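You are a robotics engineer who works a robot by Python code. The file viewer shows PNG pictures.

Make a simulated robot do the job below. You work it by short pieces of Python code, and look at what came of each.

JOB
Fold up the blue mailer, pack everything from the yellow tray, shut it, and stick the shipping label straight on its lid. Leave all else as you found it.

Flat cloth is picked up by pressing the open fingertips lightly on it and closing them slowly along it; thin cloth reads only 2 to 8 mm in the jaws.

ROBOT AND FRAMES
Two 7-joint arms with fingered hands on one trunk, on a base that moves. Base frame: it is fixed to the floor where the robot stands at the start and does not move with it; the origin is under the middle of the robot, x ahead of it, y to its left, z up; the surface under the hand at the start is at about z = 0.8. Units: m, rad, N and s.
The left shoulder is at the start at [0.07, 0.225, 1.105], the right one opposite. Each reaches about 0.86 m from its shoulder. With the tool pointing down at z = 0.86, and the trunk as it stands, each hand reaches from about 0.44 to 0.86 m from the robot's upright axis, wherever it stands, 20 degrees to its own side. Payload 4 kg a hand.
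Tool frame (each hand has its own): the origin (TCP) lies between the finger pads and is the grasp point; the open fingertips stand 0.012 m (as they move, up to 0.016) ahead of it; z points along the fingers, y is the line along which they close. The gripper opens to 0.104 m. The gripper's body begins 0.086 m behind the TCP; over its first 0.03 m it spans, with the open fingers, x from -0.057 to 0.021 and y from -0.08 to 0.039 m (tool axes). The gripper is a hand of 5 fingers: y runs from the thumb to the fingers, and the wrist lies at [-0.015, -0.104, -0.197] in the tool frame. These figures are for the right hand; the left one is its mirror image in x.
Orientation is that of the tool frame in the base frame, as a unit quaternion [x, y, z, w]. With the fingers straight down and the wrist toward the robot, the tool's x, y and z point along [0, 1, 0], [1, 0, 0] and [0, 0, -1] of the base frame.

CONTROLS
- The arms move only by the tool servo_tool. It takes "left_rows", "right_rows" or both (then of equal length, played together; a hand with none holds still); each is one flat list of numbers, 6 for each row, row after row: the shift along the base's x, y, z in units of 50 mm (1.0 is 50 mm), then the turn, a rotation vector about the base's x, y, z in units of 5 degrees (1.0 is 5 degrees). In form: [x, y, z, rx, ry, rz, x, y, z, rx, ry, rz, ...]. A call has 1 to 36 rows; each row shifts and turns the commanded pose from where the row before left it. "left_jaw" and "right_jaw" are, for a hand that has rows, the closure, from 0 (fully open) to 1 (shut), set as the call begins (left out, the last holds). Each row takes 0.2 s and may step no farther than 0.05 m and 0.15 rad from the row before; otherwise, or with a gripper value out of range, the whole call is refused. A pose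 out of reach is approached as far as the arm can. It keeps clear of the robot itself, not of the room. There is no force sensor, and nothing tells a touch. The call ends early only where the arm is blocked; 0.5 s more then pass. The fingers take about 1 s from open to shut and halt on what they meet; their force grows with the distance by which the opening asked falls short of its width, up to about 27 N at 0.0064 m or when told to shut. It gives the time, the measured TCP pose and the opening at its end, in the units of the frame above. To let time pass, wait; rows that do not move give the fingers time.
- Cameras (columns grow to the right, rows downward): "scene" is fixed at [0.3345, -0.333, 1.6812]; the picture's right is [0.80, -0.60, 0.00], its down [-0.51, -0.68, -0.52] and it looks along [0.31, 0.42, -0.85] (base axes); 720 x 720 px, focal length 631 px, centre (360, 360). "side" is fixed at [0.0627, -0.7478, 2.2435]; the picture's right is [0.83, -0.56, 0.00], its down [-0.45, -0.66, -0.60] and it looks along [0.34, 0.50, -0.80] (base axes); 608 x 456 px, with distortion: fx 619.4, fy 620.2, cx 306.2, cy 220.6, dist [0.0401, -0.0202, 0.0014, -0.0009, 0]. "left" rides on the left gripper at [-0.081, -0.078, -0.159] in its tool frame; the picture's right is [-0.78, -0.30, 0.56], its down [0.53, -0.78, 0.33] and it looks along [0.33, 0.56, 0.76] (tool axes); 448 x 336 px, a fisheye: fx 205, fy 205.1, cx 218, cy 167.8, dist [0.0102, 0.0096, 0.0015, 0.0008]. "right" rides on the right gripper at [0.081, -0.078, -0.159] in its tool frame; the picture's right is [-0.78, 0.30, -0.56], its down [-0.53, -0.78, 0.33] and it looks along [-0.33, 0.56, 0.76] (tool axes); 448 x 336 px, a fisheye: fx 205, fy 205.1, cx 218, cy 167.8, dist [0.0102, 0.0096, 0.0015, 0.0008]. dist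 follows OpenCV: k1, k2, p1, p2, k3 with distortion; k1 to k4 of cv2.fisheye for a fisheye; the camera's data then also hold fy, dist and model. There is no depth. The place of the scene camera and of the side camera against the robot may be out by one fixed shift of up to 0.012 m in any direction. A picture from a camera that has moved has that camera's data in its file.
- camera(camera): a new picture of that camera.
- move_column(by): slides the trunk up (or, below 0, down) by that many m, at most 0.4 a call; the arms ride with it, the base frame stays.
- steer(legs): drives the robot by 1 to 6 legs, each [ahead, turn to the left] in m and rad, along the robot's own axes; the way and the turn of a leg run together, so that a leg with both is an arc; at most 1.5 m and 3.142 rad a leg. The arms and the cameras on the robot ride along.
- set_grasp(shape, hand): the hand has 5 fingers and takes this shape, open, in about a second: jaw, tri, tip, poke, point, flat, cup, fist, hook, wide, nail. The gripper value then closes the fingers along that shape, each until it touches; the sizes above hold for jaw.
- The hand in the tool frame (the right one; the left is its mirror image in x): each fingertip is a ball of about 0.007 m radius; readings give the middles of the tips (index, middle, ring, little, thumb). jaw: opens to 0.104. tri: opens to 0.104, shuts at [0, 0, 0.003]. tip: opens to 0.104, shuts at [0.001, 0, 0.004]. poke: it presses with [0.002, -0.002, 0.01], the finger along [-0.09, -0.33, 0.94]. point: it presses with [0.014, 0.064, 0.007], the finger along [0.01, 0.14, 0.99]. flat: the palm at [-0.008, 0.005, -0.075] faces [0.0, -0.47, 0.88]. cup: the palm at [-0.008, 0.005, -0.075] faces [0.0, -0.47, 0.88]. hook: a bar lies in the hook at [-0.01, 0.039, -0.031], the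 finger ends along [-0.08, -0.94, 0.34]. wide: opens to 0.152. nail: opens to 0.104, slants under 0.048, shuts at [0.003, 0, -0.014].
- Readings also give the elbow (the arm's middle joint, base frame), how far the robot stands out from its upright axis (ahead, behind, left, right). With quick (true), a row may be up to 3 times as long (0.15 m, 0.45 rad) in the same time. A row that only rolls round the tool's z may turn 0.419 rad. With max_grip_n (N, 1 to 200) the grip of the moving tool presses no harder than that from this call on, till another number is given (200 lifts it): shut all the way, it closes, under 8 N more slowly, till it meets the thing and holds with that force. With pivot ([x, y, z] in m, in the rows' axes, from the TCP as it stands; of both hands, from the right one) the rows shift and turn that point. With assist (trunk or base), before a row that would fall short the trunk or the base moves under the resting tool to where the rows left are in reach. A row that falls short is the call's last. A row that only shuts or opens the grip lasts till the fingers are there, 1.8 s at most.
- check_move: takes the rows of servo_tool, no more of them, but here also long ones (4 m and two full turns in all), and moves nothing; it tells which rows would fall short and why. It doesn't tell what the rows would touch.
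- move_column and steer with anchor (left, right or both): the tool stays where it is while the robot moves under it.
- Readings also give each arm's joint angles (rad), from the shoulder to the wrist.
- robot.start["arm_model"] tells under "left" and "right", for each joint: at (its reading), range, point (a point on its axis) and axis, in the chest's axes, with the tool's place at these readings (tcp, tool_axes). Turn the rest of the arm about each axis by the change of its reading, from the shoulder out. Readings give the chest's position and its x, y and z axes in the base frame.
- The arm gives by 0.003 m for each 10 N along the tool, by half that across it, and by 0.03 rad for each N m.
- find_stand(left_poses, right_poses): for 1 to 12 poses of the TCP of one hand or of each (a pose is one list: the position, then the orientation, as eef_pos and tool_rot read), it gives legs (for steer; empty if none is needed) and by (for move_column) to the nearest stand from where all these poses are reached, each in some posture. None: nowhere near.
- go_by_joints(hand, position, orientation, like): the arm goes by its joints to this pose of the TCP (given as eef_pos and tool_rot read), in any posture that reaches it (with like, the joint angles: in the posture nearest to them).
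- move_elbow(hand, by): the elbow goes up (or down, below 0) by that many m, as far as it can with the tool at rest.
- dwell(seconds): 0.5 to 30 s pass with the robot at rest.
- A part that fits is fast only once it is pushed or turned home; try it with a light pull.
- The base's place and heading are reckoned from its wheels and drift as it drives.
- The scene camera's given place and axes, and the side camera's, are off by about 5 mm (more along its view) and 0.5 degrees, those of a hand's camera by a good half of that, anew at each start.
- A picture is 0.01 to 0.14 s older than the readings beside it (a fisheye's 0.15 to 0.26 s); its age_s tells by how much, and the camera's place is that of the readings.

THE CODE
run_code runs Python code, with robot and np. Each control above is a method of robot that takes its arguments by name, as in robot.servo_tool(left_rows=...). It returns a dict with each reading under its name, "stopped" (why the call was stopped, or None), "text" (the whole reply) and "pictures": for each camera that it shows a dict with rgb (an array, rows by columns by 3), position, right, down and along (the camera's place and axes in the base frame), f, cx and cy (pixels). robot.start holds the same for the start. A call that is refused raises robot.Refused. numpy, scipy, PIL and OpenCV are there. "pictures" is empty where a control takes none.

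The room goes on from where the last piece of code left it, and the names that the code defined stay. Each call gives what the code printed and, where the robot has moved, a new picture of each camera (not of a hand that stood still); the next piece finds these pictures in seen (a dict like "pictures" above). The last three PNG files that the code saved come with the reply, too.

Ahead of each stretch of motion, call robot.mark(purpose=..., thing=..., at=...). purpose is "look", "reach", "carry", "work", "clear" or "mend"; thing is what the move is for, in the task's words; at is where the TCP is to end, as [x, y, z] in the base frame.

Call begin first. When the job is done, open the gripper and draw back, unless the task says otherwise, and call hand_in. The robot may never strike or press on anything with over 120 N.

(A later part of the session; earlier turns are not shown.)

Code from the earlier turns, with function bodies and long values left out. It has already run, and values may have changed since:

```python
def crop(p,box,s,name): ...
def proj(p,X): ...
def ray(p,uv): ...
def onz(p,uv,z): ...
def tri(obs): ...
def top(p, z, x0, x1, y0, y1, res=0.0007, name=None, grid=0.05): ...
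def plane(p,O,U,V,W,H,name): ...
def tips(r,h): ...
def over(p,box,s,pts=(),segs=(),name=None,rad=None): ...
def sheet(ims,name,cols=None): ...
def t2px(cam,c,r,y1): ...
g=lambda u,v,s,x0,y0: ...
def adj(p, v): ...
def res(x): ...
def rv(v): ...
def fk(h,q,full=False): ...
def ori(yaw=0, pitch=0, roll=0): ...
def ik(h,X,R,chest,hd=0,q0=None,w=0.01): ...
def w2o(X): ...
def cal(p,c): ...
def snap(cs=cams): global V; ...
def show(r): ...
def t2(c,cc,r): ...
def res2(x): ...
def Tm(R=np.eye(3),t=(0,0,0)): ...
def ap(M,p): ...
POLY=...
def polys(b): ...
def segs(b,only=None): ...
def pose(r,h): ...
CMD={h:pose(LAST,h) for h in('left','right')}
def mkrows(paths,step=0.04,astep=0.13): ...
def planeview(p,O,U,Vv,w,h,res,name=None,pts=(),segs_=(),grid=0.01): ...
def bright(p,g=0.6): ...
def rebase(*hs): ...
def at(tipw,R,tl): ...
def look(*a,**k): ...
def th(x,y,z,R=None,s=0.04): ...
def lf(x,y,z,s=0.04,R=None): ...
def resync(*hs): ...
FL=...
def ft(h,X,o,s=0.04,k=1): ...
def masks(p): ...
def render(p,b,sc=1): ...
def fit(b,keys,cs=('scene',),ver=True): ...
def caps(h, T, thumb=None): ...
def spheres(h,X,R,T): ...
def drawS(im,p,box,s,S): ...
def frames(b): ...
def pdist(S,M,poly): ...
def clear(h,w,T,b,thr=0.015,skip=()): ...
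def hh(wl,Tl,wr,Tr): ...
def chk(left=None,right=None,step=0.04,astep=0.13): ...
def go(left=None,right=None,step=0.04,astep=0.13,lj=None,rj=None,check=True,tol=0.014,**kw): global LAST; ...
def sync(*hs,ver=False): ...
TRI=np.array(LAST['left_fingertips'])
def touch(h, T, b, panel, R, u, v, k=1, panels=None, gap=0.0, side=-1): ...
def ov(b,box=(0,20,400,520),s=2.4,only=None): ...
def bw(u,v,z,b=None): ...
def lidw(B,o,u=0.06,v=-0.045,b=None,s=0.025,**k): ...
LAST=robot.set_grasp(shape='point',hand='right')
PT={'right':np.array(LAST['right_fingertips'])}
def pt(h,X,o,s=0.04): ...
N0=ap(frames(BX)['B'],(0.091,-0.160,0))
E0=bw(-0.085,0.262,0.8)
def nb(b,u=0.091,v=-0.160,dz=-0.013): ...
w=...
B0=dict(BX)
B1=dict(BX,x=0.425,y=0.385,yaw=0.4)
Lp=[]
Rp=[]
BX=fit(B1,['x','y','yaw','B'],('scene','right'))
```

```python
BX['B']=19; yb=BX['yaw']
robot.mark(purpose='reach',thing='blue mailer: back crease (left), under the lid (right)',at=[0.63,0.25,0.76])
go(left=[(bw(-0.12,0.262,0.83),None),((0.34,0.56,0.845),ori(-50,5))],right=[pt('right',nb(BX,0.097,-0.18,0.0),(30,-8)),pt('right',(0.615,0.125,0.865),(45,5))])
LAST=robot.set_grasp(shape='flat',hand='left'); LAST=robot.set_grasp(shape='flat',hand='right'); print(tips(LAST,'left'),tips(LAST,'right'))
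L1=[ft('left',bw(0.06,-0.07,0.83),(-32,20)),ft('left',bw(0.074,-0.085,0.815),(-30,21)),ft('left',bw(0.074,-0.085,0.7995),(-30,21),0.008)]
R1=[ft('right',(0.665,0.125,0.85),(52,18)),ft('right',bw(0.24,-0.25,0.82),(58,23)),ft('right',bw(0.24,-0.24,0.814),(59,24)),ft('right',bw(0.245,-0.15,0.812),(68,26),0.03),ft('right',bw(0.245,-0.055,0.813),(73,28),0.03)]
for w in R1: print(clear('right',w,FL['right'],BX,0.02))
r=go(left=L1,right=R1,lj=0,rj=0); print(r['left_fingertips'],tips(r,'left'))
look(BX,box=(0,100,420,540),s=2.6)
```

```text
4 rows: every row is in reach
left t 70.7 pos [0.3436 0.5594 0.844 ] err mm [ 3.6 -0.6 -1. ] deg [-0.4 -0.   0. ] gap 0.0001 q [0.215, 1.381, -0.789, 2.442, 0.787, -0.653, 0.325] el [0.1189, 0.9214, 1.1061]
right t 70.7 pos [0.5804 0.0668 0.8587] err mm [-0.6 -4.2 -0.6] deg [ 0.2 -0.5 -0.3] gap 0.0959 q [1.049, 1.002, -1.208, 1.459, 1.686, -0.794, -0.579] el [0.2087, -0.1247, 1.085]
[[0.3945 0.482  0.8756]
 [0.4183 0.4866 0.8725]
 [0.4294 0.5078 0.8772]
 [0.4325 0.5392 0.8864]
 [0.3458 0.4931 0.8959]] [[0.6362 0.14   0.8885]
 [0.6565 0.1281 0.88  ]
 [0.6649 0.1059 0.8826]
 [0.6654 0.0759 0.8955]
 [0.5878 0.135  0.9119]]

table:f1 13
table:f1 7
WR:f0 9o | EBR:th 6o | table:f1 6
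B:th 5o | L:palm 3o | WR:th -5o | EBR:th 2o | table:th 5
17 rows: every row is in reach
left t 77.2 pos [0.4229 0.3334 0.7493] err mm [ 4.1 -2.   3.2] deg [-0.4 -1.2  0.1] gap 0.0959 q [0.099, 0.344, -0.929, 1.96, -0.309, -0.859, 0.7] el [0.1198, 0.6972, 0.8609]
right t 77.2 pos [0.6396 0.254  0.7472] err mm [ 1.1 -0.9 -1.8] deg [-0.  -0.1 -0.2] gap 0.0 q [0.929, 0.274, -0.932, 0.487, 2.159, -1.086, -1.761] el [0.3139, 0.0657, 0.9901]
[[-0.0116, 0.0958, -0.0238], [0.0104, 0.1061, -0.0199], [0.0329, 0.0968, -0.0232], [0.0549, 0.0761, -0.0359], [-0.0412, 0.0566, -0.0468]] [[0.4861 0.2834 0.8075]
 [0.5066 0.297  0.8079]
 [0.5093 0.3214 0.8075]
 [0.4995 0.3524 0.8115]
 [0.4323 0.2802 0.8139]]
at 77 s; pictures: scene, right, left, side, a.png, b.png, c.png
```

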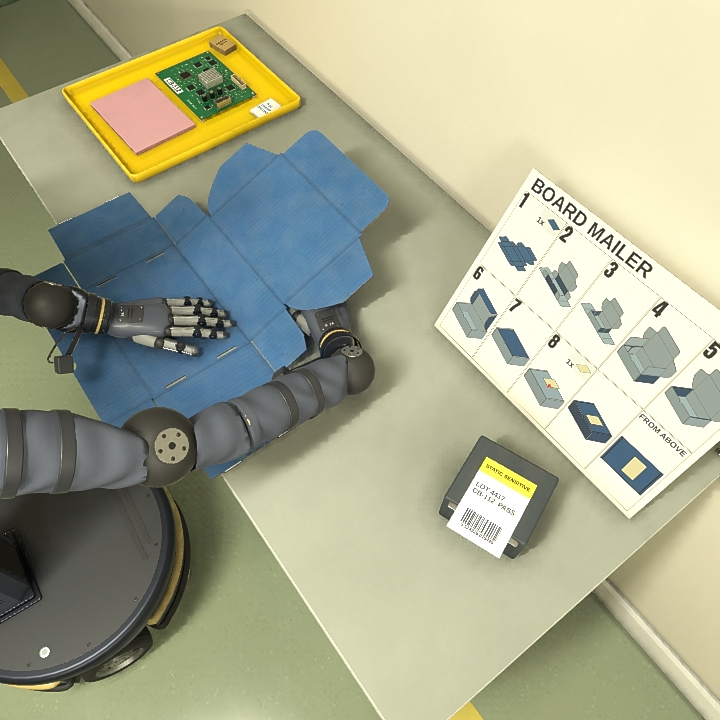

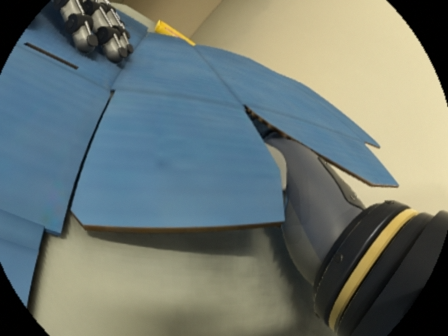

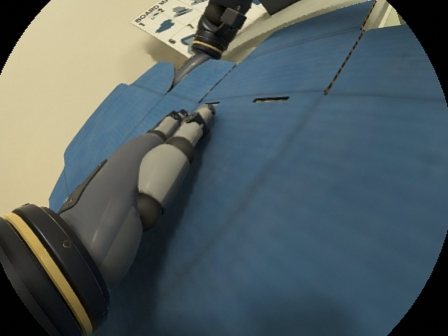

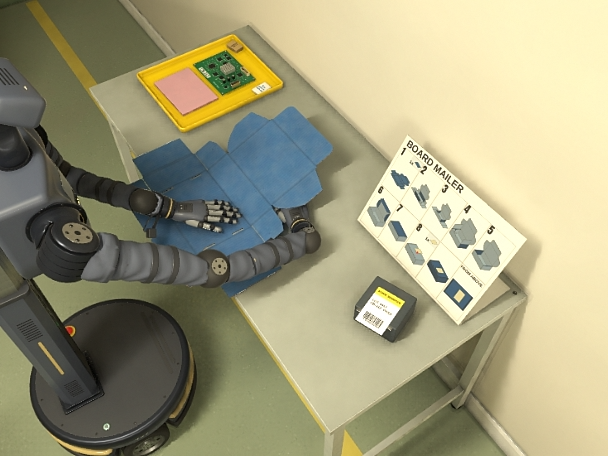

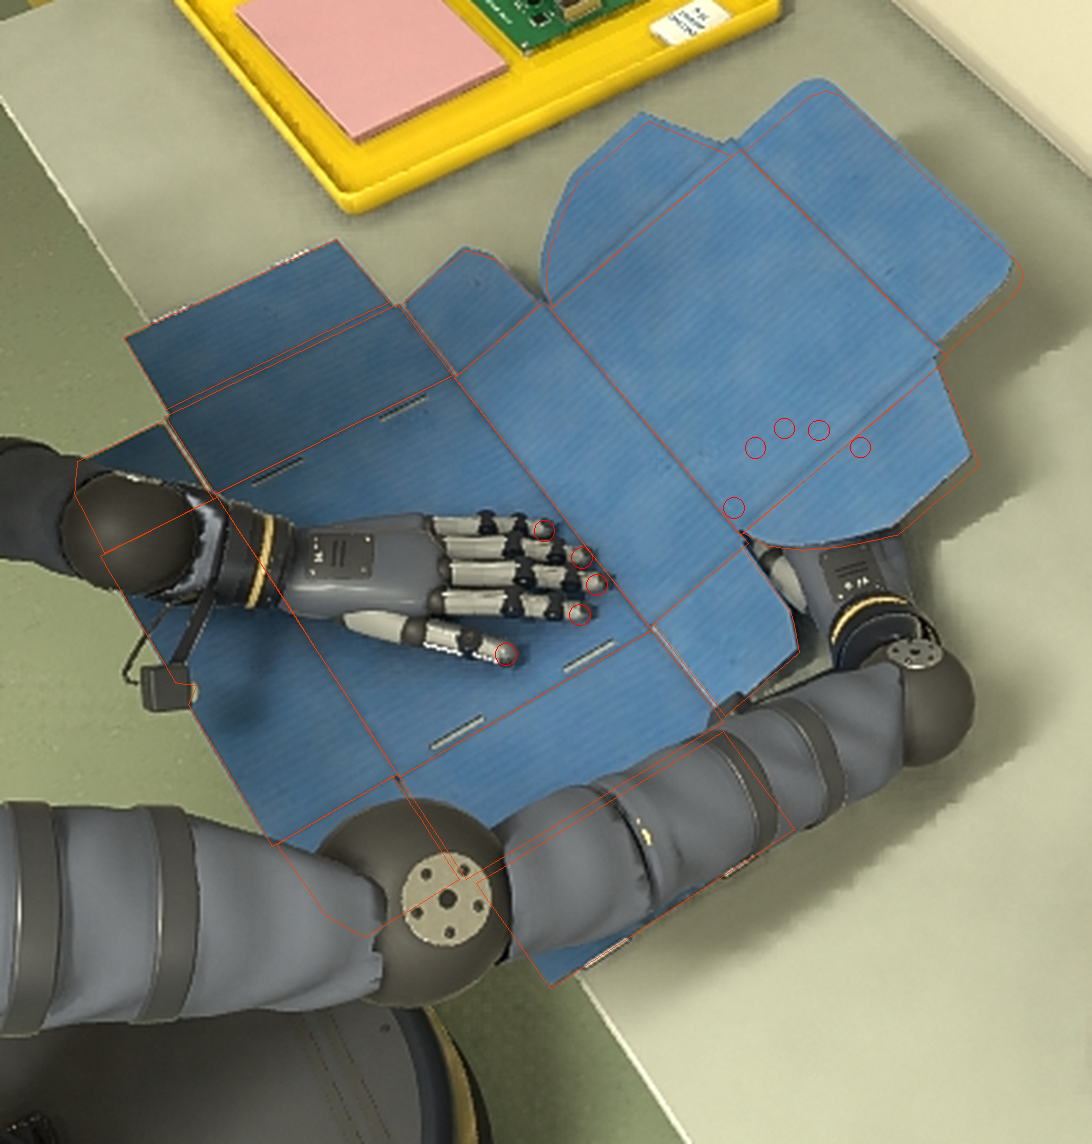

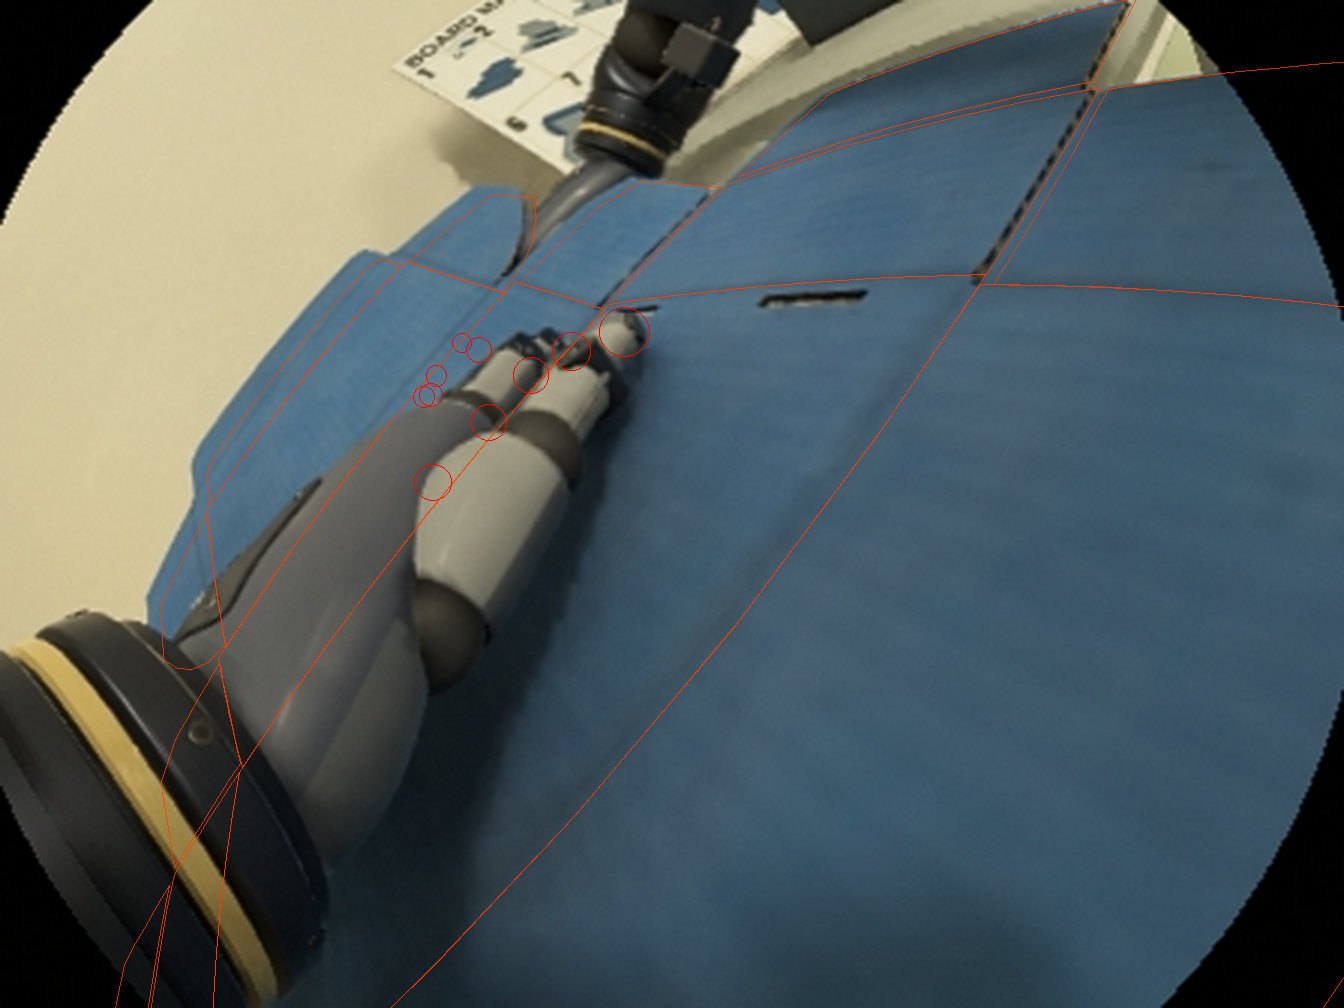

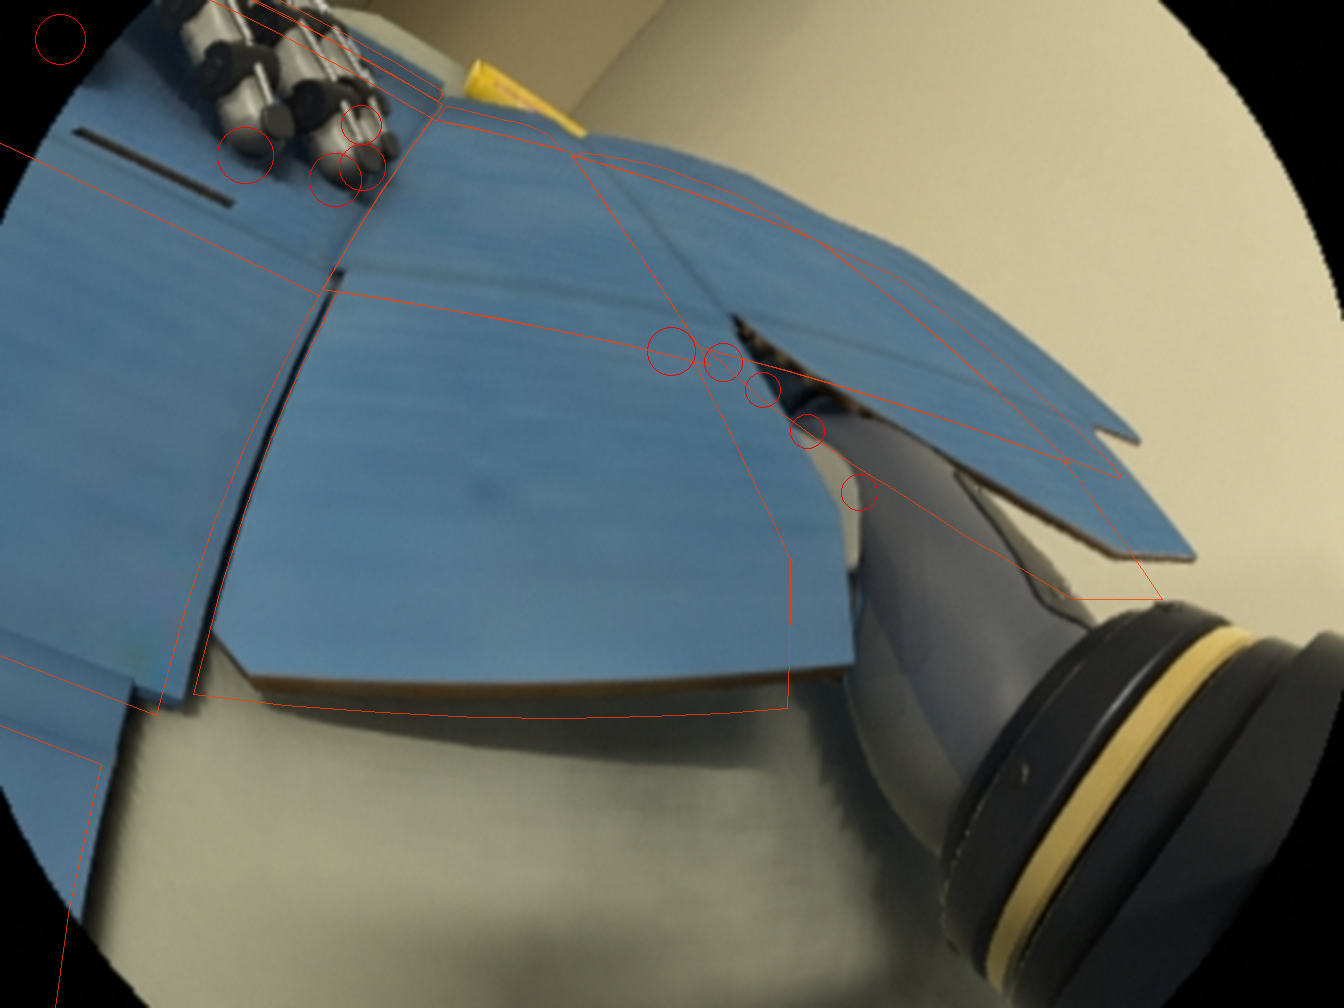

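```python
import inspect
print(BX)
print(POLY)
look(BX)
```

```text
{'x': 0.4274811357388732, 'y': 0.38369677328186663, 'yaw': 0.5990979754459671, 'z': 0.801, 'F': 0, 'B': 19, 'L': 0, 'T': 0, 'WR': 0, 'WL': 0, 'EFR': 0, 'EFL': 0, 'EBR': 0, 'EBL': 0, 'SR': 0, 'SL': 0, 'IR': 0, 'IL': 0, 'tilt': 0}
{'floor': [(-0.0896, -0.1345), (0.0896, -0.1345), (0.0896, 0.1345), (-0.0896, 0.1345)], 'F': [(0, -0.1315), (-0.082, -0.1315), (-0.082, -0.01), (-0.072, 0), (-0.082, 0.01), (-0.082, 0.1315), (0, 0.1315)], 'B': [(0, -0.1315), (0.0833, -0.1315), (0.0833, 0.1315), (0, 0.1315)], 'L': [(0, -0.123), (0.1764, -0.123), (0.1764, 0.123), (0, 0.123)], 'T': [(0, -0.1187), (0.062, -0.1187), (0.073, -0.113), (0.077, -0.103), (0.077, 0.103), (0.073, 0.113), (0.062, 0.1187), (0, 0.1187)], 'WR': [(0.002, 0), (0.009, -0.02), (0.024, -0.039), (0.046, -0.057), (0.075, -0.075), (0.143, -0.075), (0.169, 0)], 'EFR': [(-0.003, 0), (-0.003, -0.085), (-0.064, -0.085), (-0.076, -0.06), (-0.079, 0)], 'EBR': [(0.003, 0), (0.003, -0.085), (0.064, -0.085), (0.076, -0.06), (0.079, 0)], 'SR': [(-0.0896, 0), (-0.0896, -0.0845), (0.0896, -0.0845), (0.0896, 0)], 'IR': [(-0.086, 0), (-0.0835, -0.082), (0.0835, -0.082), (0.086, 0)], 'WL': [(0.002, 0), (0.009, 0.02), (0.024, 0.039), (0.046, 0.057), (0.075, 0.075), (0.143, 0.075), (0.169, 0)], 'EFL': [(-0.003, 0), (-0.003, 0.085), (-0.064, 0.085), (-0.076, 0.06), (-0.079, 0)], 'EBL': [(0.003, 0), (0.003, 0.085), (0.064, 0.085), (0.076, 0.06), (0.079, 0)], 'SL': [(-0.0896, 0), (-0.0896, 0.0845), (0.0896, 0.0845), (0.0896, 0)], 'IL': [(-0.086, 0), (-0.0835, 0.082), (0.0835, 0.082), (0.086, 0)]}
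at 77 s; pictures: a.png, b.png, c.png
```

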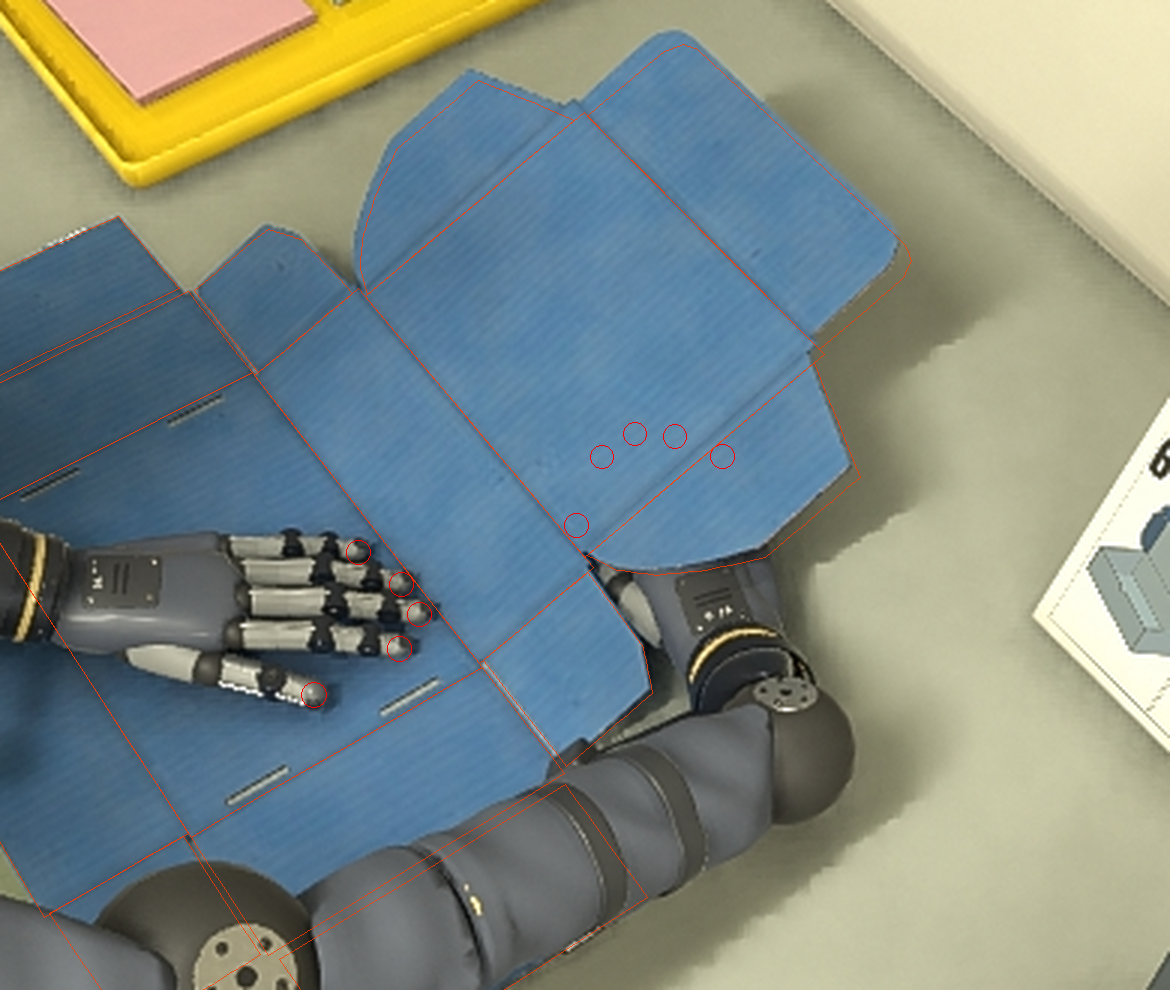

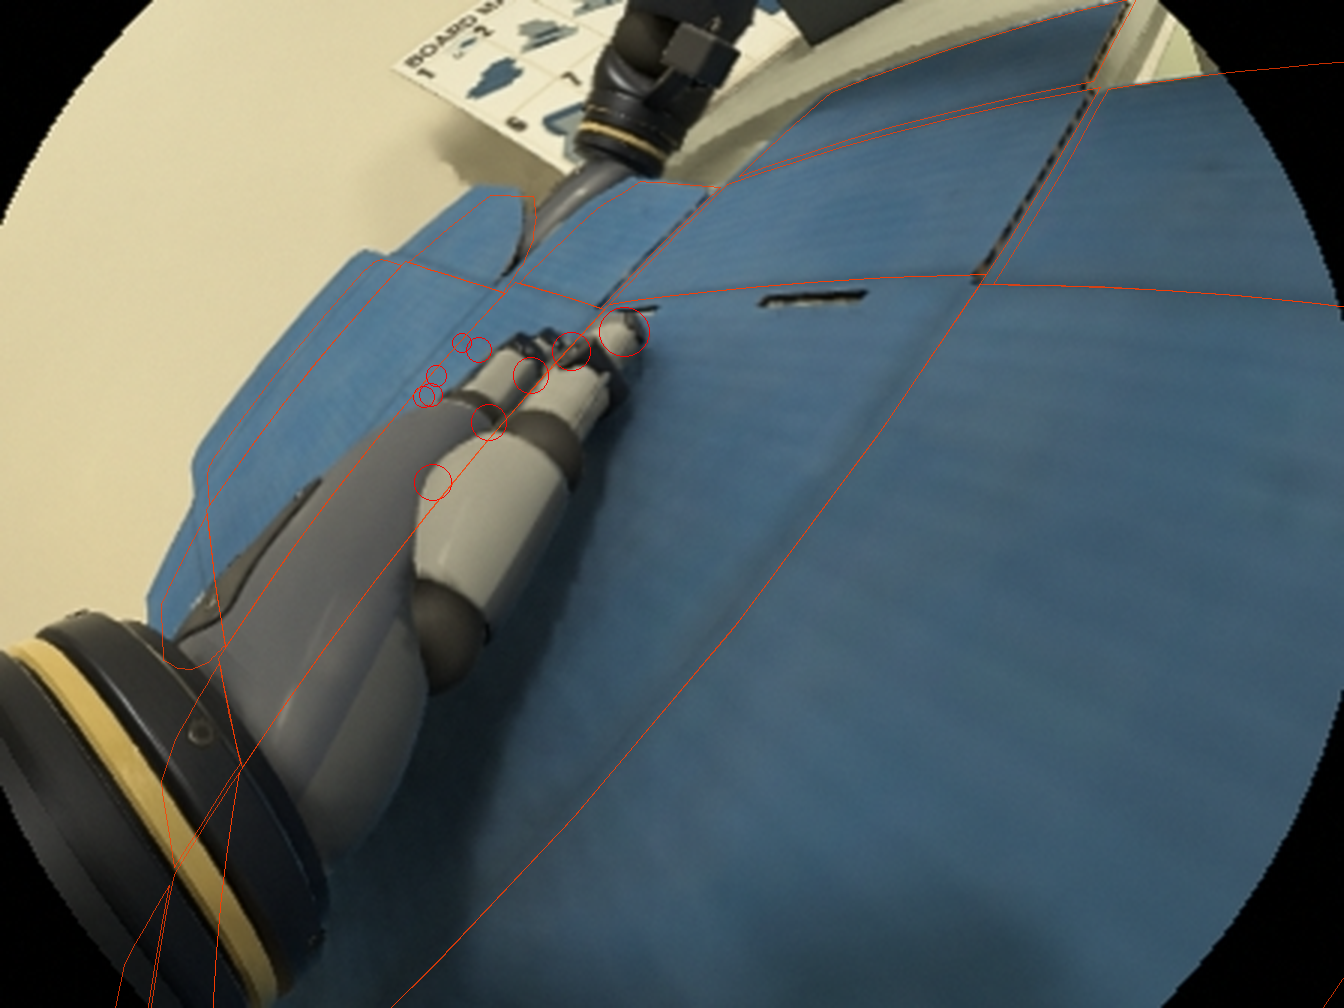

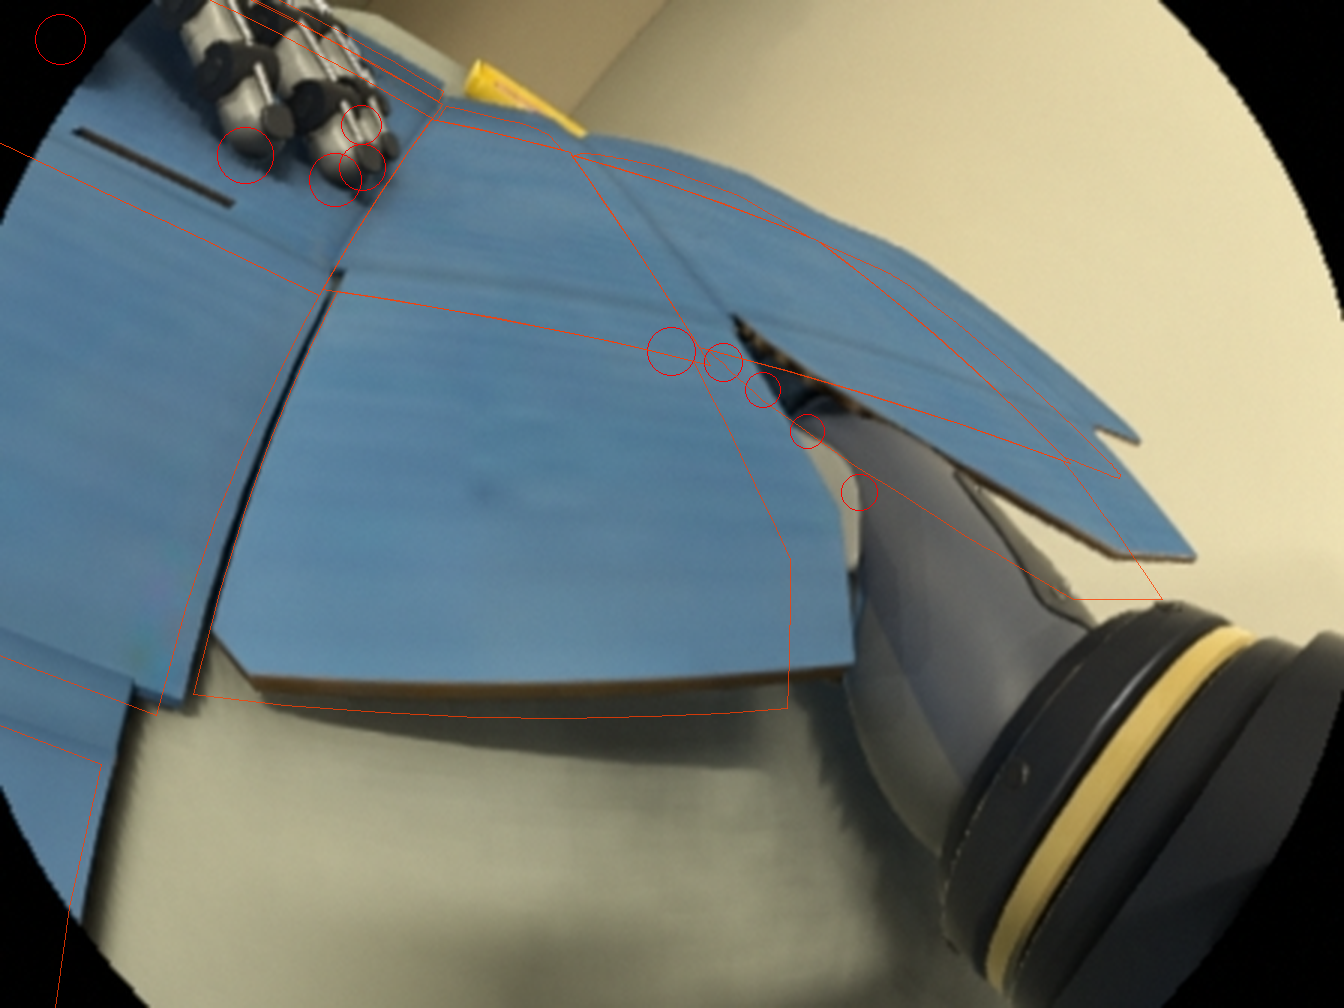

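```python
plan=[(35,(79,28,-5)),(50,(87,28,-10)),(70,(93,28,-10)),(90,(97,24,-5)),(110,(97,24,-5)),(130,(97,18,-5)),(145,(97,18,-5))]
W=[lidw(B,o) for B,o in plan]
wl=CMD['left']
for (B,o),w in zip(plan,W):
    print(B,np.round(w[0],3),'|R',clear('right',w,FL['right'],dict(BX,B=B),0.01),'|L',clear('left',wl,FL['left'],dict(BX,B=B),0.008,skip=('floor',)),'hh',hh(wl,FL['left'],w,FL['right']))
chk(right=W)
show(LAST)
r=robot.camera(camera='scene'); from PIL import Image; Image.fromarray(r['pictures']['scene']['rgb']).save('s.png')
r=robot.camera(camera='side'); Image.fromarray(r['pictures']['side']['rgb']).resize((1216,912),Image.LANCZOS).save('t.png')
```

```text
35 [0.64  0.26  0.782] |R B:th 4o | L:th -1o | WR:th -7o | EBR:th 9o |L B:f2 3i | table:f1 -7 hh f2-th 91
50 [0.644 0.258 0.815] |R L:th -0o | WR:th 1o |L B:f2 3i | table:f1 -7 hh f1-th 102
70 [0.622 0.258 0.853] |R L:th -1o | WR:th 5o |L B:f2 3i | table:f1 -7 hh f1-th 116
90 [0.578 0.253 0.886] |R L:th -0o | WR:th 6o |L B:f2 3i | table:f1 -7 hh f1-th 130
110 [0.522 0.252 0.894] |R L:th -1o | WR:th 7o |L B:f2 2i | table:f1 -7 hh f1-f0 121
130 [0.46  0.246 0.886] |R L:th -1o | WR:th 7o |L B:f2 -0i | table:f1 -7 hh palm-f1 95
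145 [0.422 0.246 0.857] |R L:th -0o | WR:th 7o |L B:f2 -2i | table:f1 -7 hh palm-f1 62
17 rows: every row is in reach
t 77.2 stopped None
left [0.4229, 0.3334, 0.7493] [0.85, 0.491, 0.098, 0.166] gap 0.0959 q [0.099, 0.344, -0.929, 1.96, -0.309, -0.859, 0.7] el [0.1198, 0.6972, 0.8609]
right [0.6396, 0.254, 0.7472] [0.145, 0.959, 0.239, 0.037] gap 0.0 q [0.929, 0.274, -0.932, 0.487, 2.159, -1.086, -1.761] el [0.3139, 0.0657, 0.9901]
at 77 s; pictures: scene, side, s.png, t.png
```

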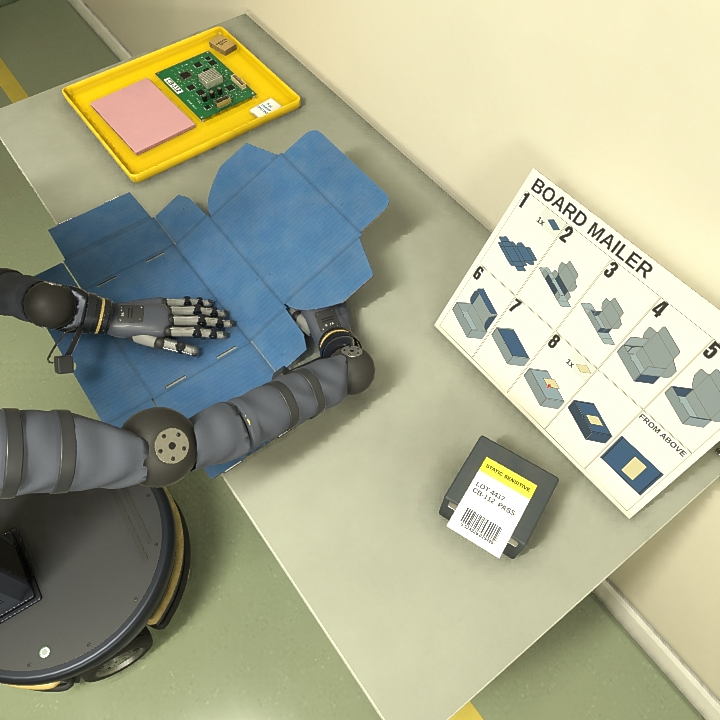

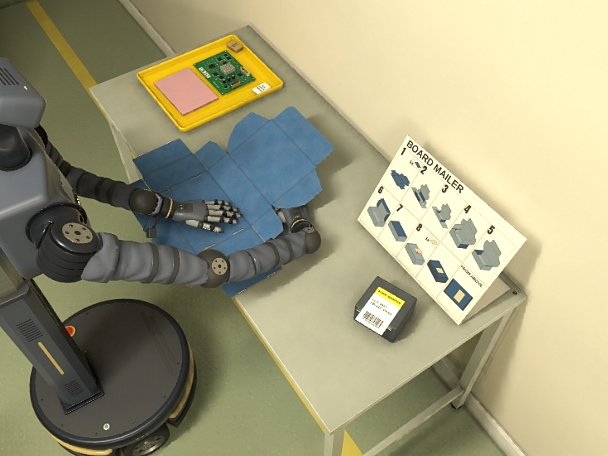

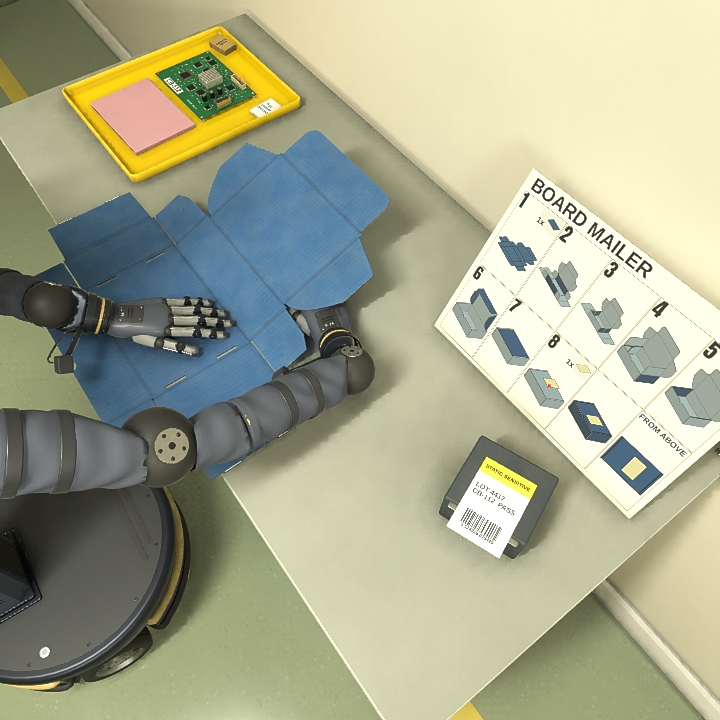

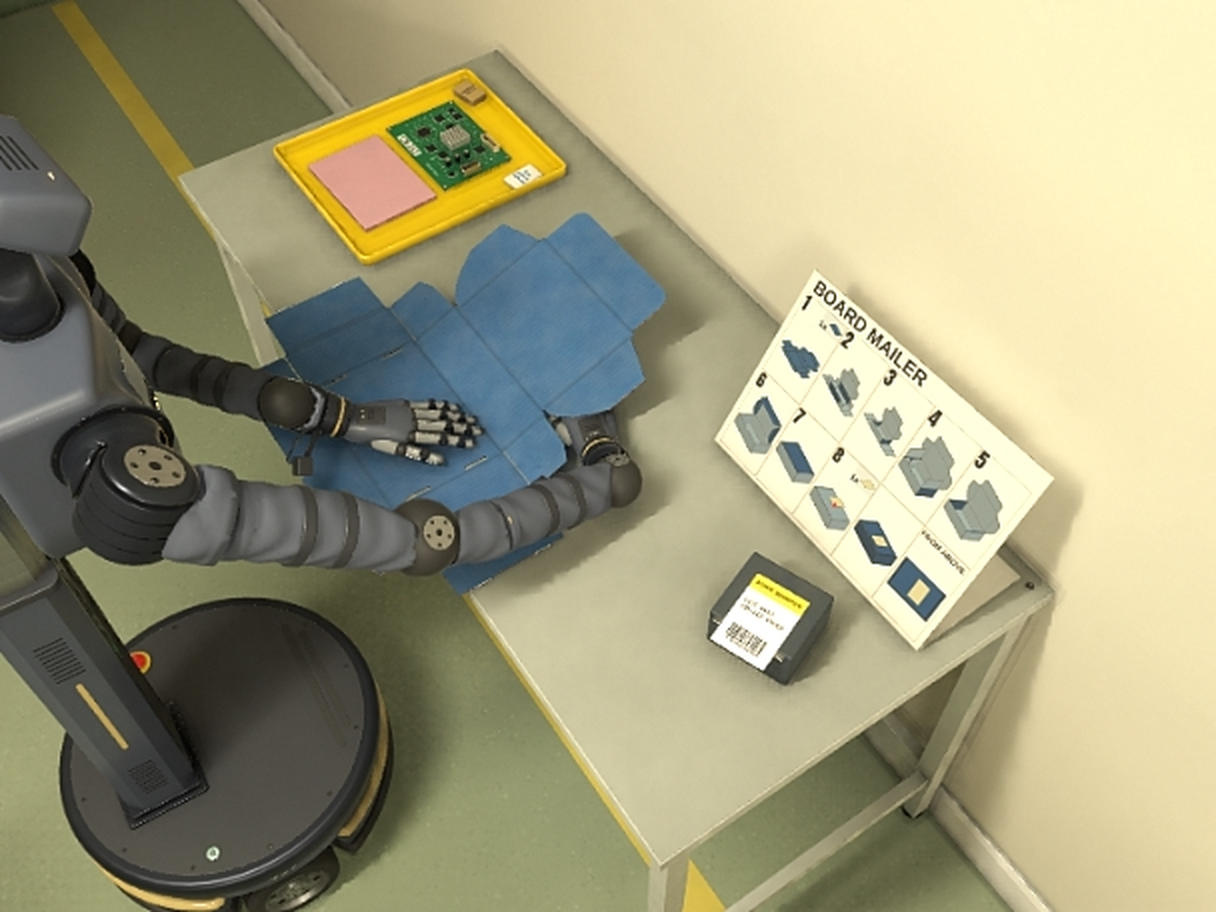

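```python
robot.mark(purpose="work",thing="back wall of the blue mailer",at=[float(x) for x in W[-1][0]])
r=go(right=W[:5])
look(dict(BX,B=110))
```

```text
12 rows: every row is in reach
right t 80.1 pos [0.5209 0.2525 0.8915] err mm [-0.6  0.3 -2.5] deg [ 0.3 -0.3 -0.5] gap 0.0 q [0.984, 0.691, -1.059, 1.36, 2.147, -1.203, -1.452] el [0.2673, -0.0566, 1.0394]
at 80 s; pictures: scene, right, side, a.png, b.png, c.png
```

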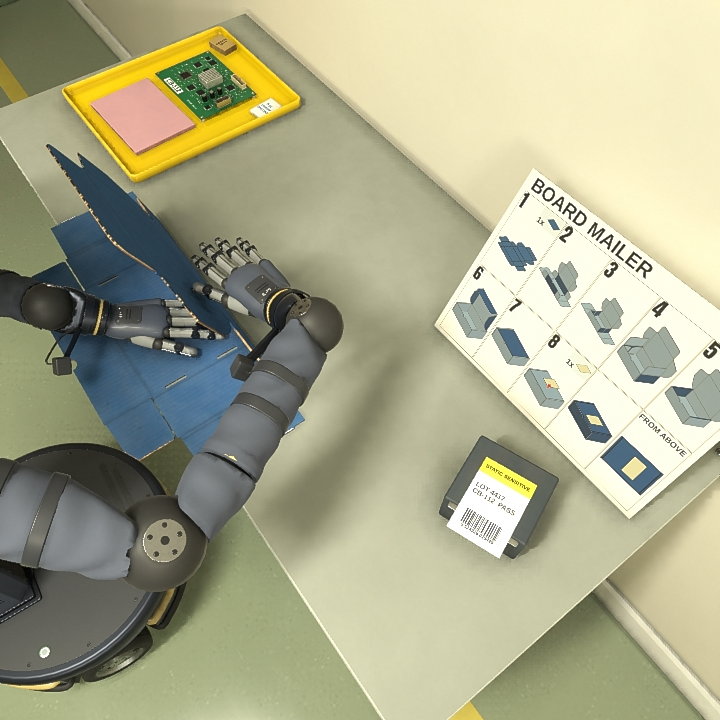

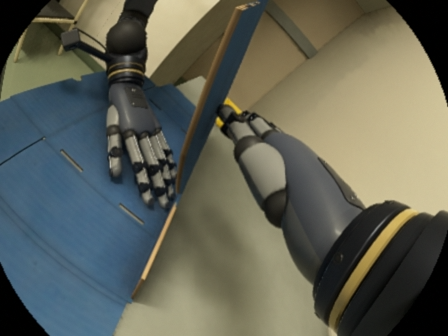

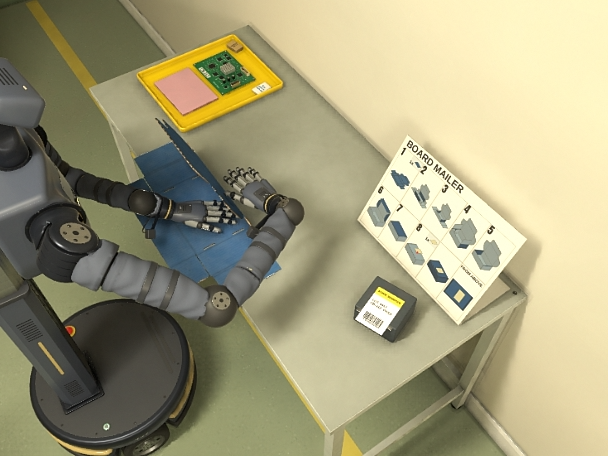

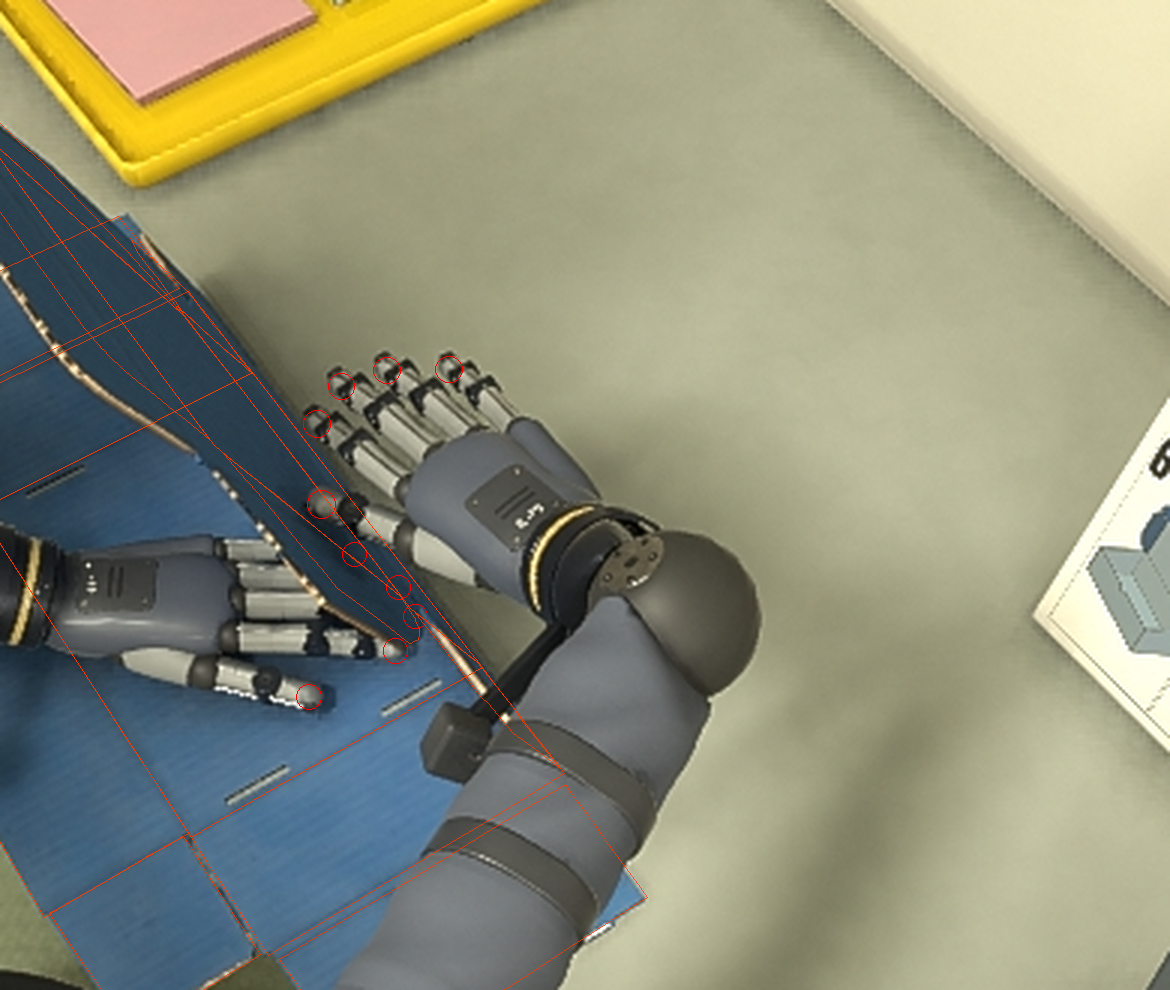

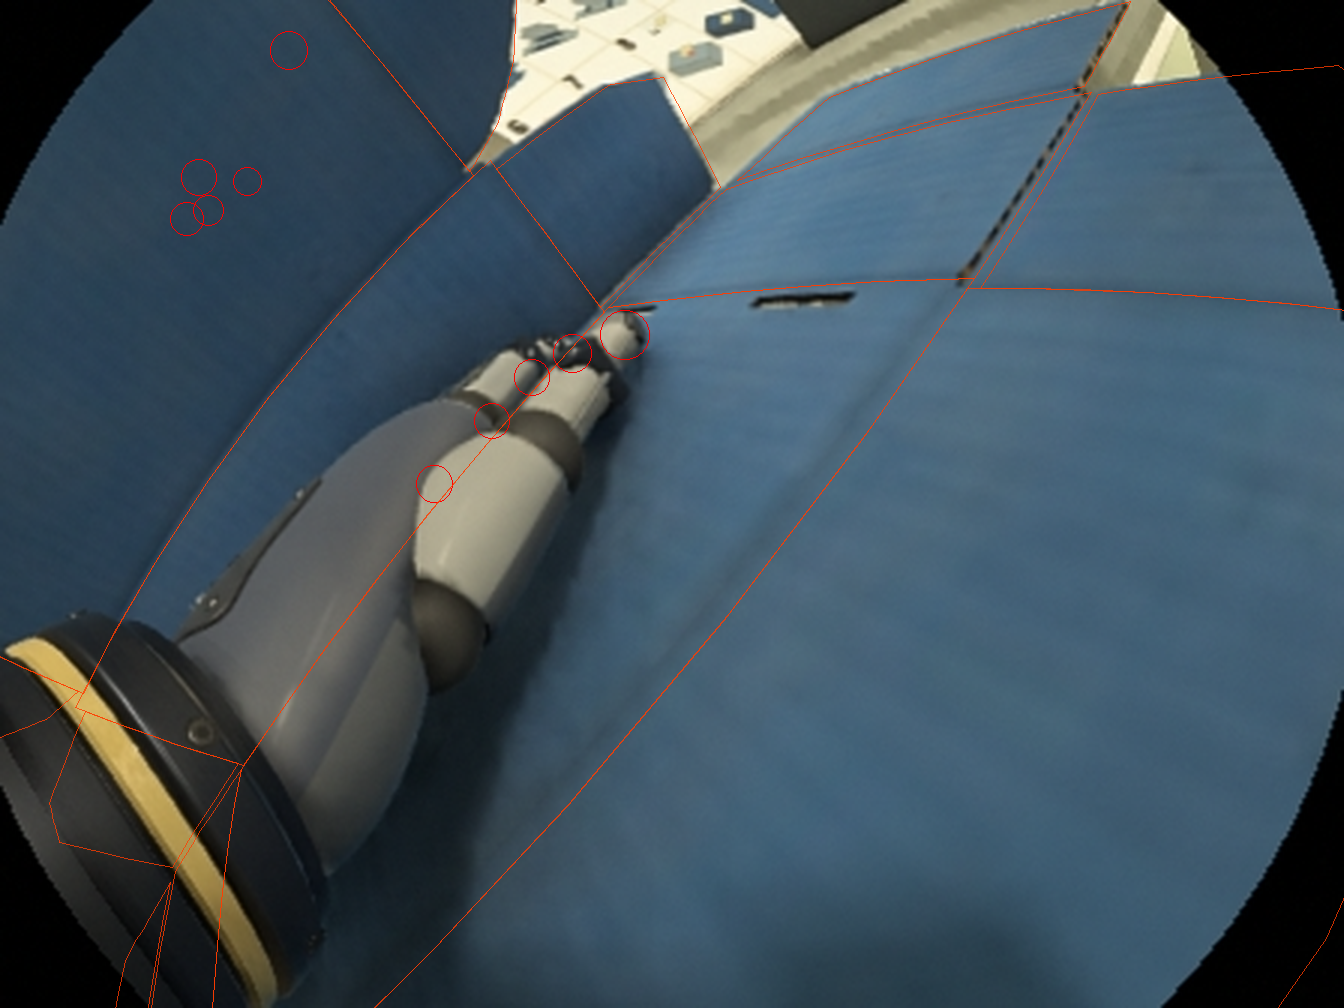

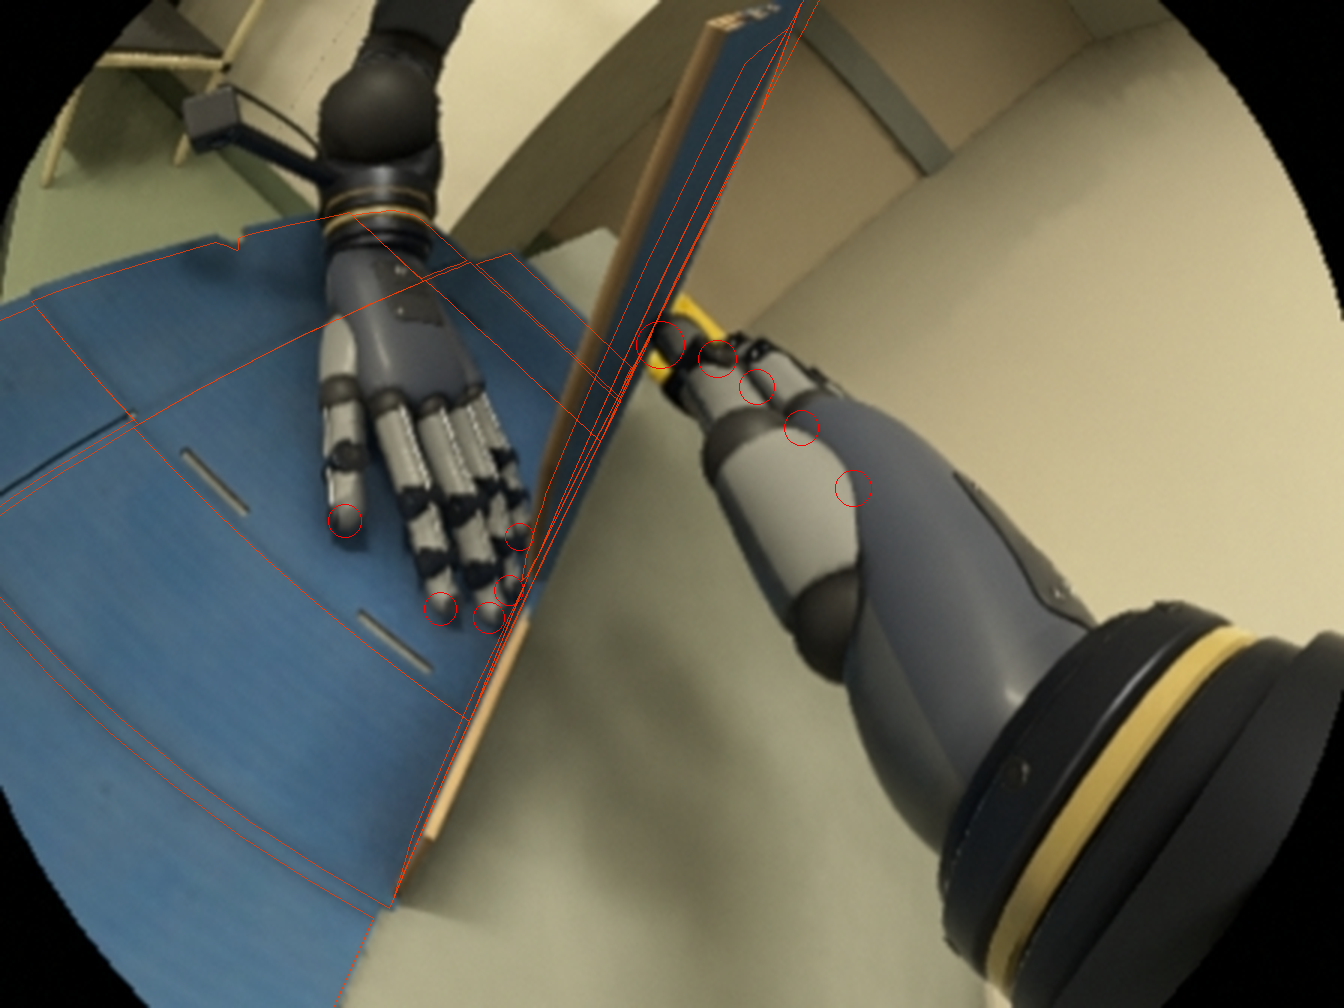

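```python
r=go(right=W[5:])
look(dict(BX,B=145))
print(tips(LAST,'left'))
```

```text
5 rows: every row is in reach
right t 81.6 pos [0.4242 0.2462 0.8566] err mm [ 2.   0.7 -0.2] deg [ 0.6  0.3 -0.4] gap 0.0 q [0.85, 0.918, -1.124, 1.782, 2.021, -0.998, -1.312] el [0.2044, -0.1064, 1.0386]
[[0.4839 0.2813 0.8088]
 [0.504  0.2967 0.8081]
 [0.5061 0.3197 0.806 ]
 [0.497  0.3515 0.8124]
 [0.4295 0.2795 0.8145]]
at 82 s; pictures: scene, right, side, a.png, b.png, c.png
```

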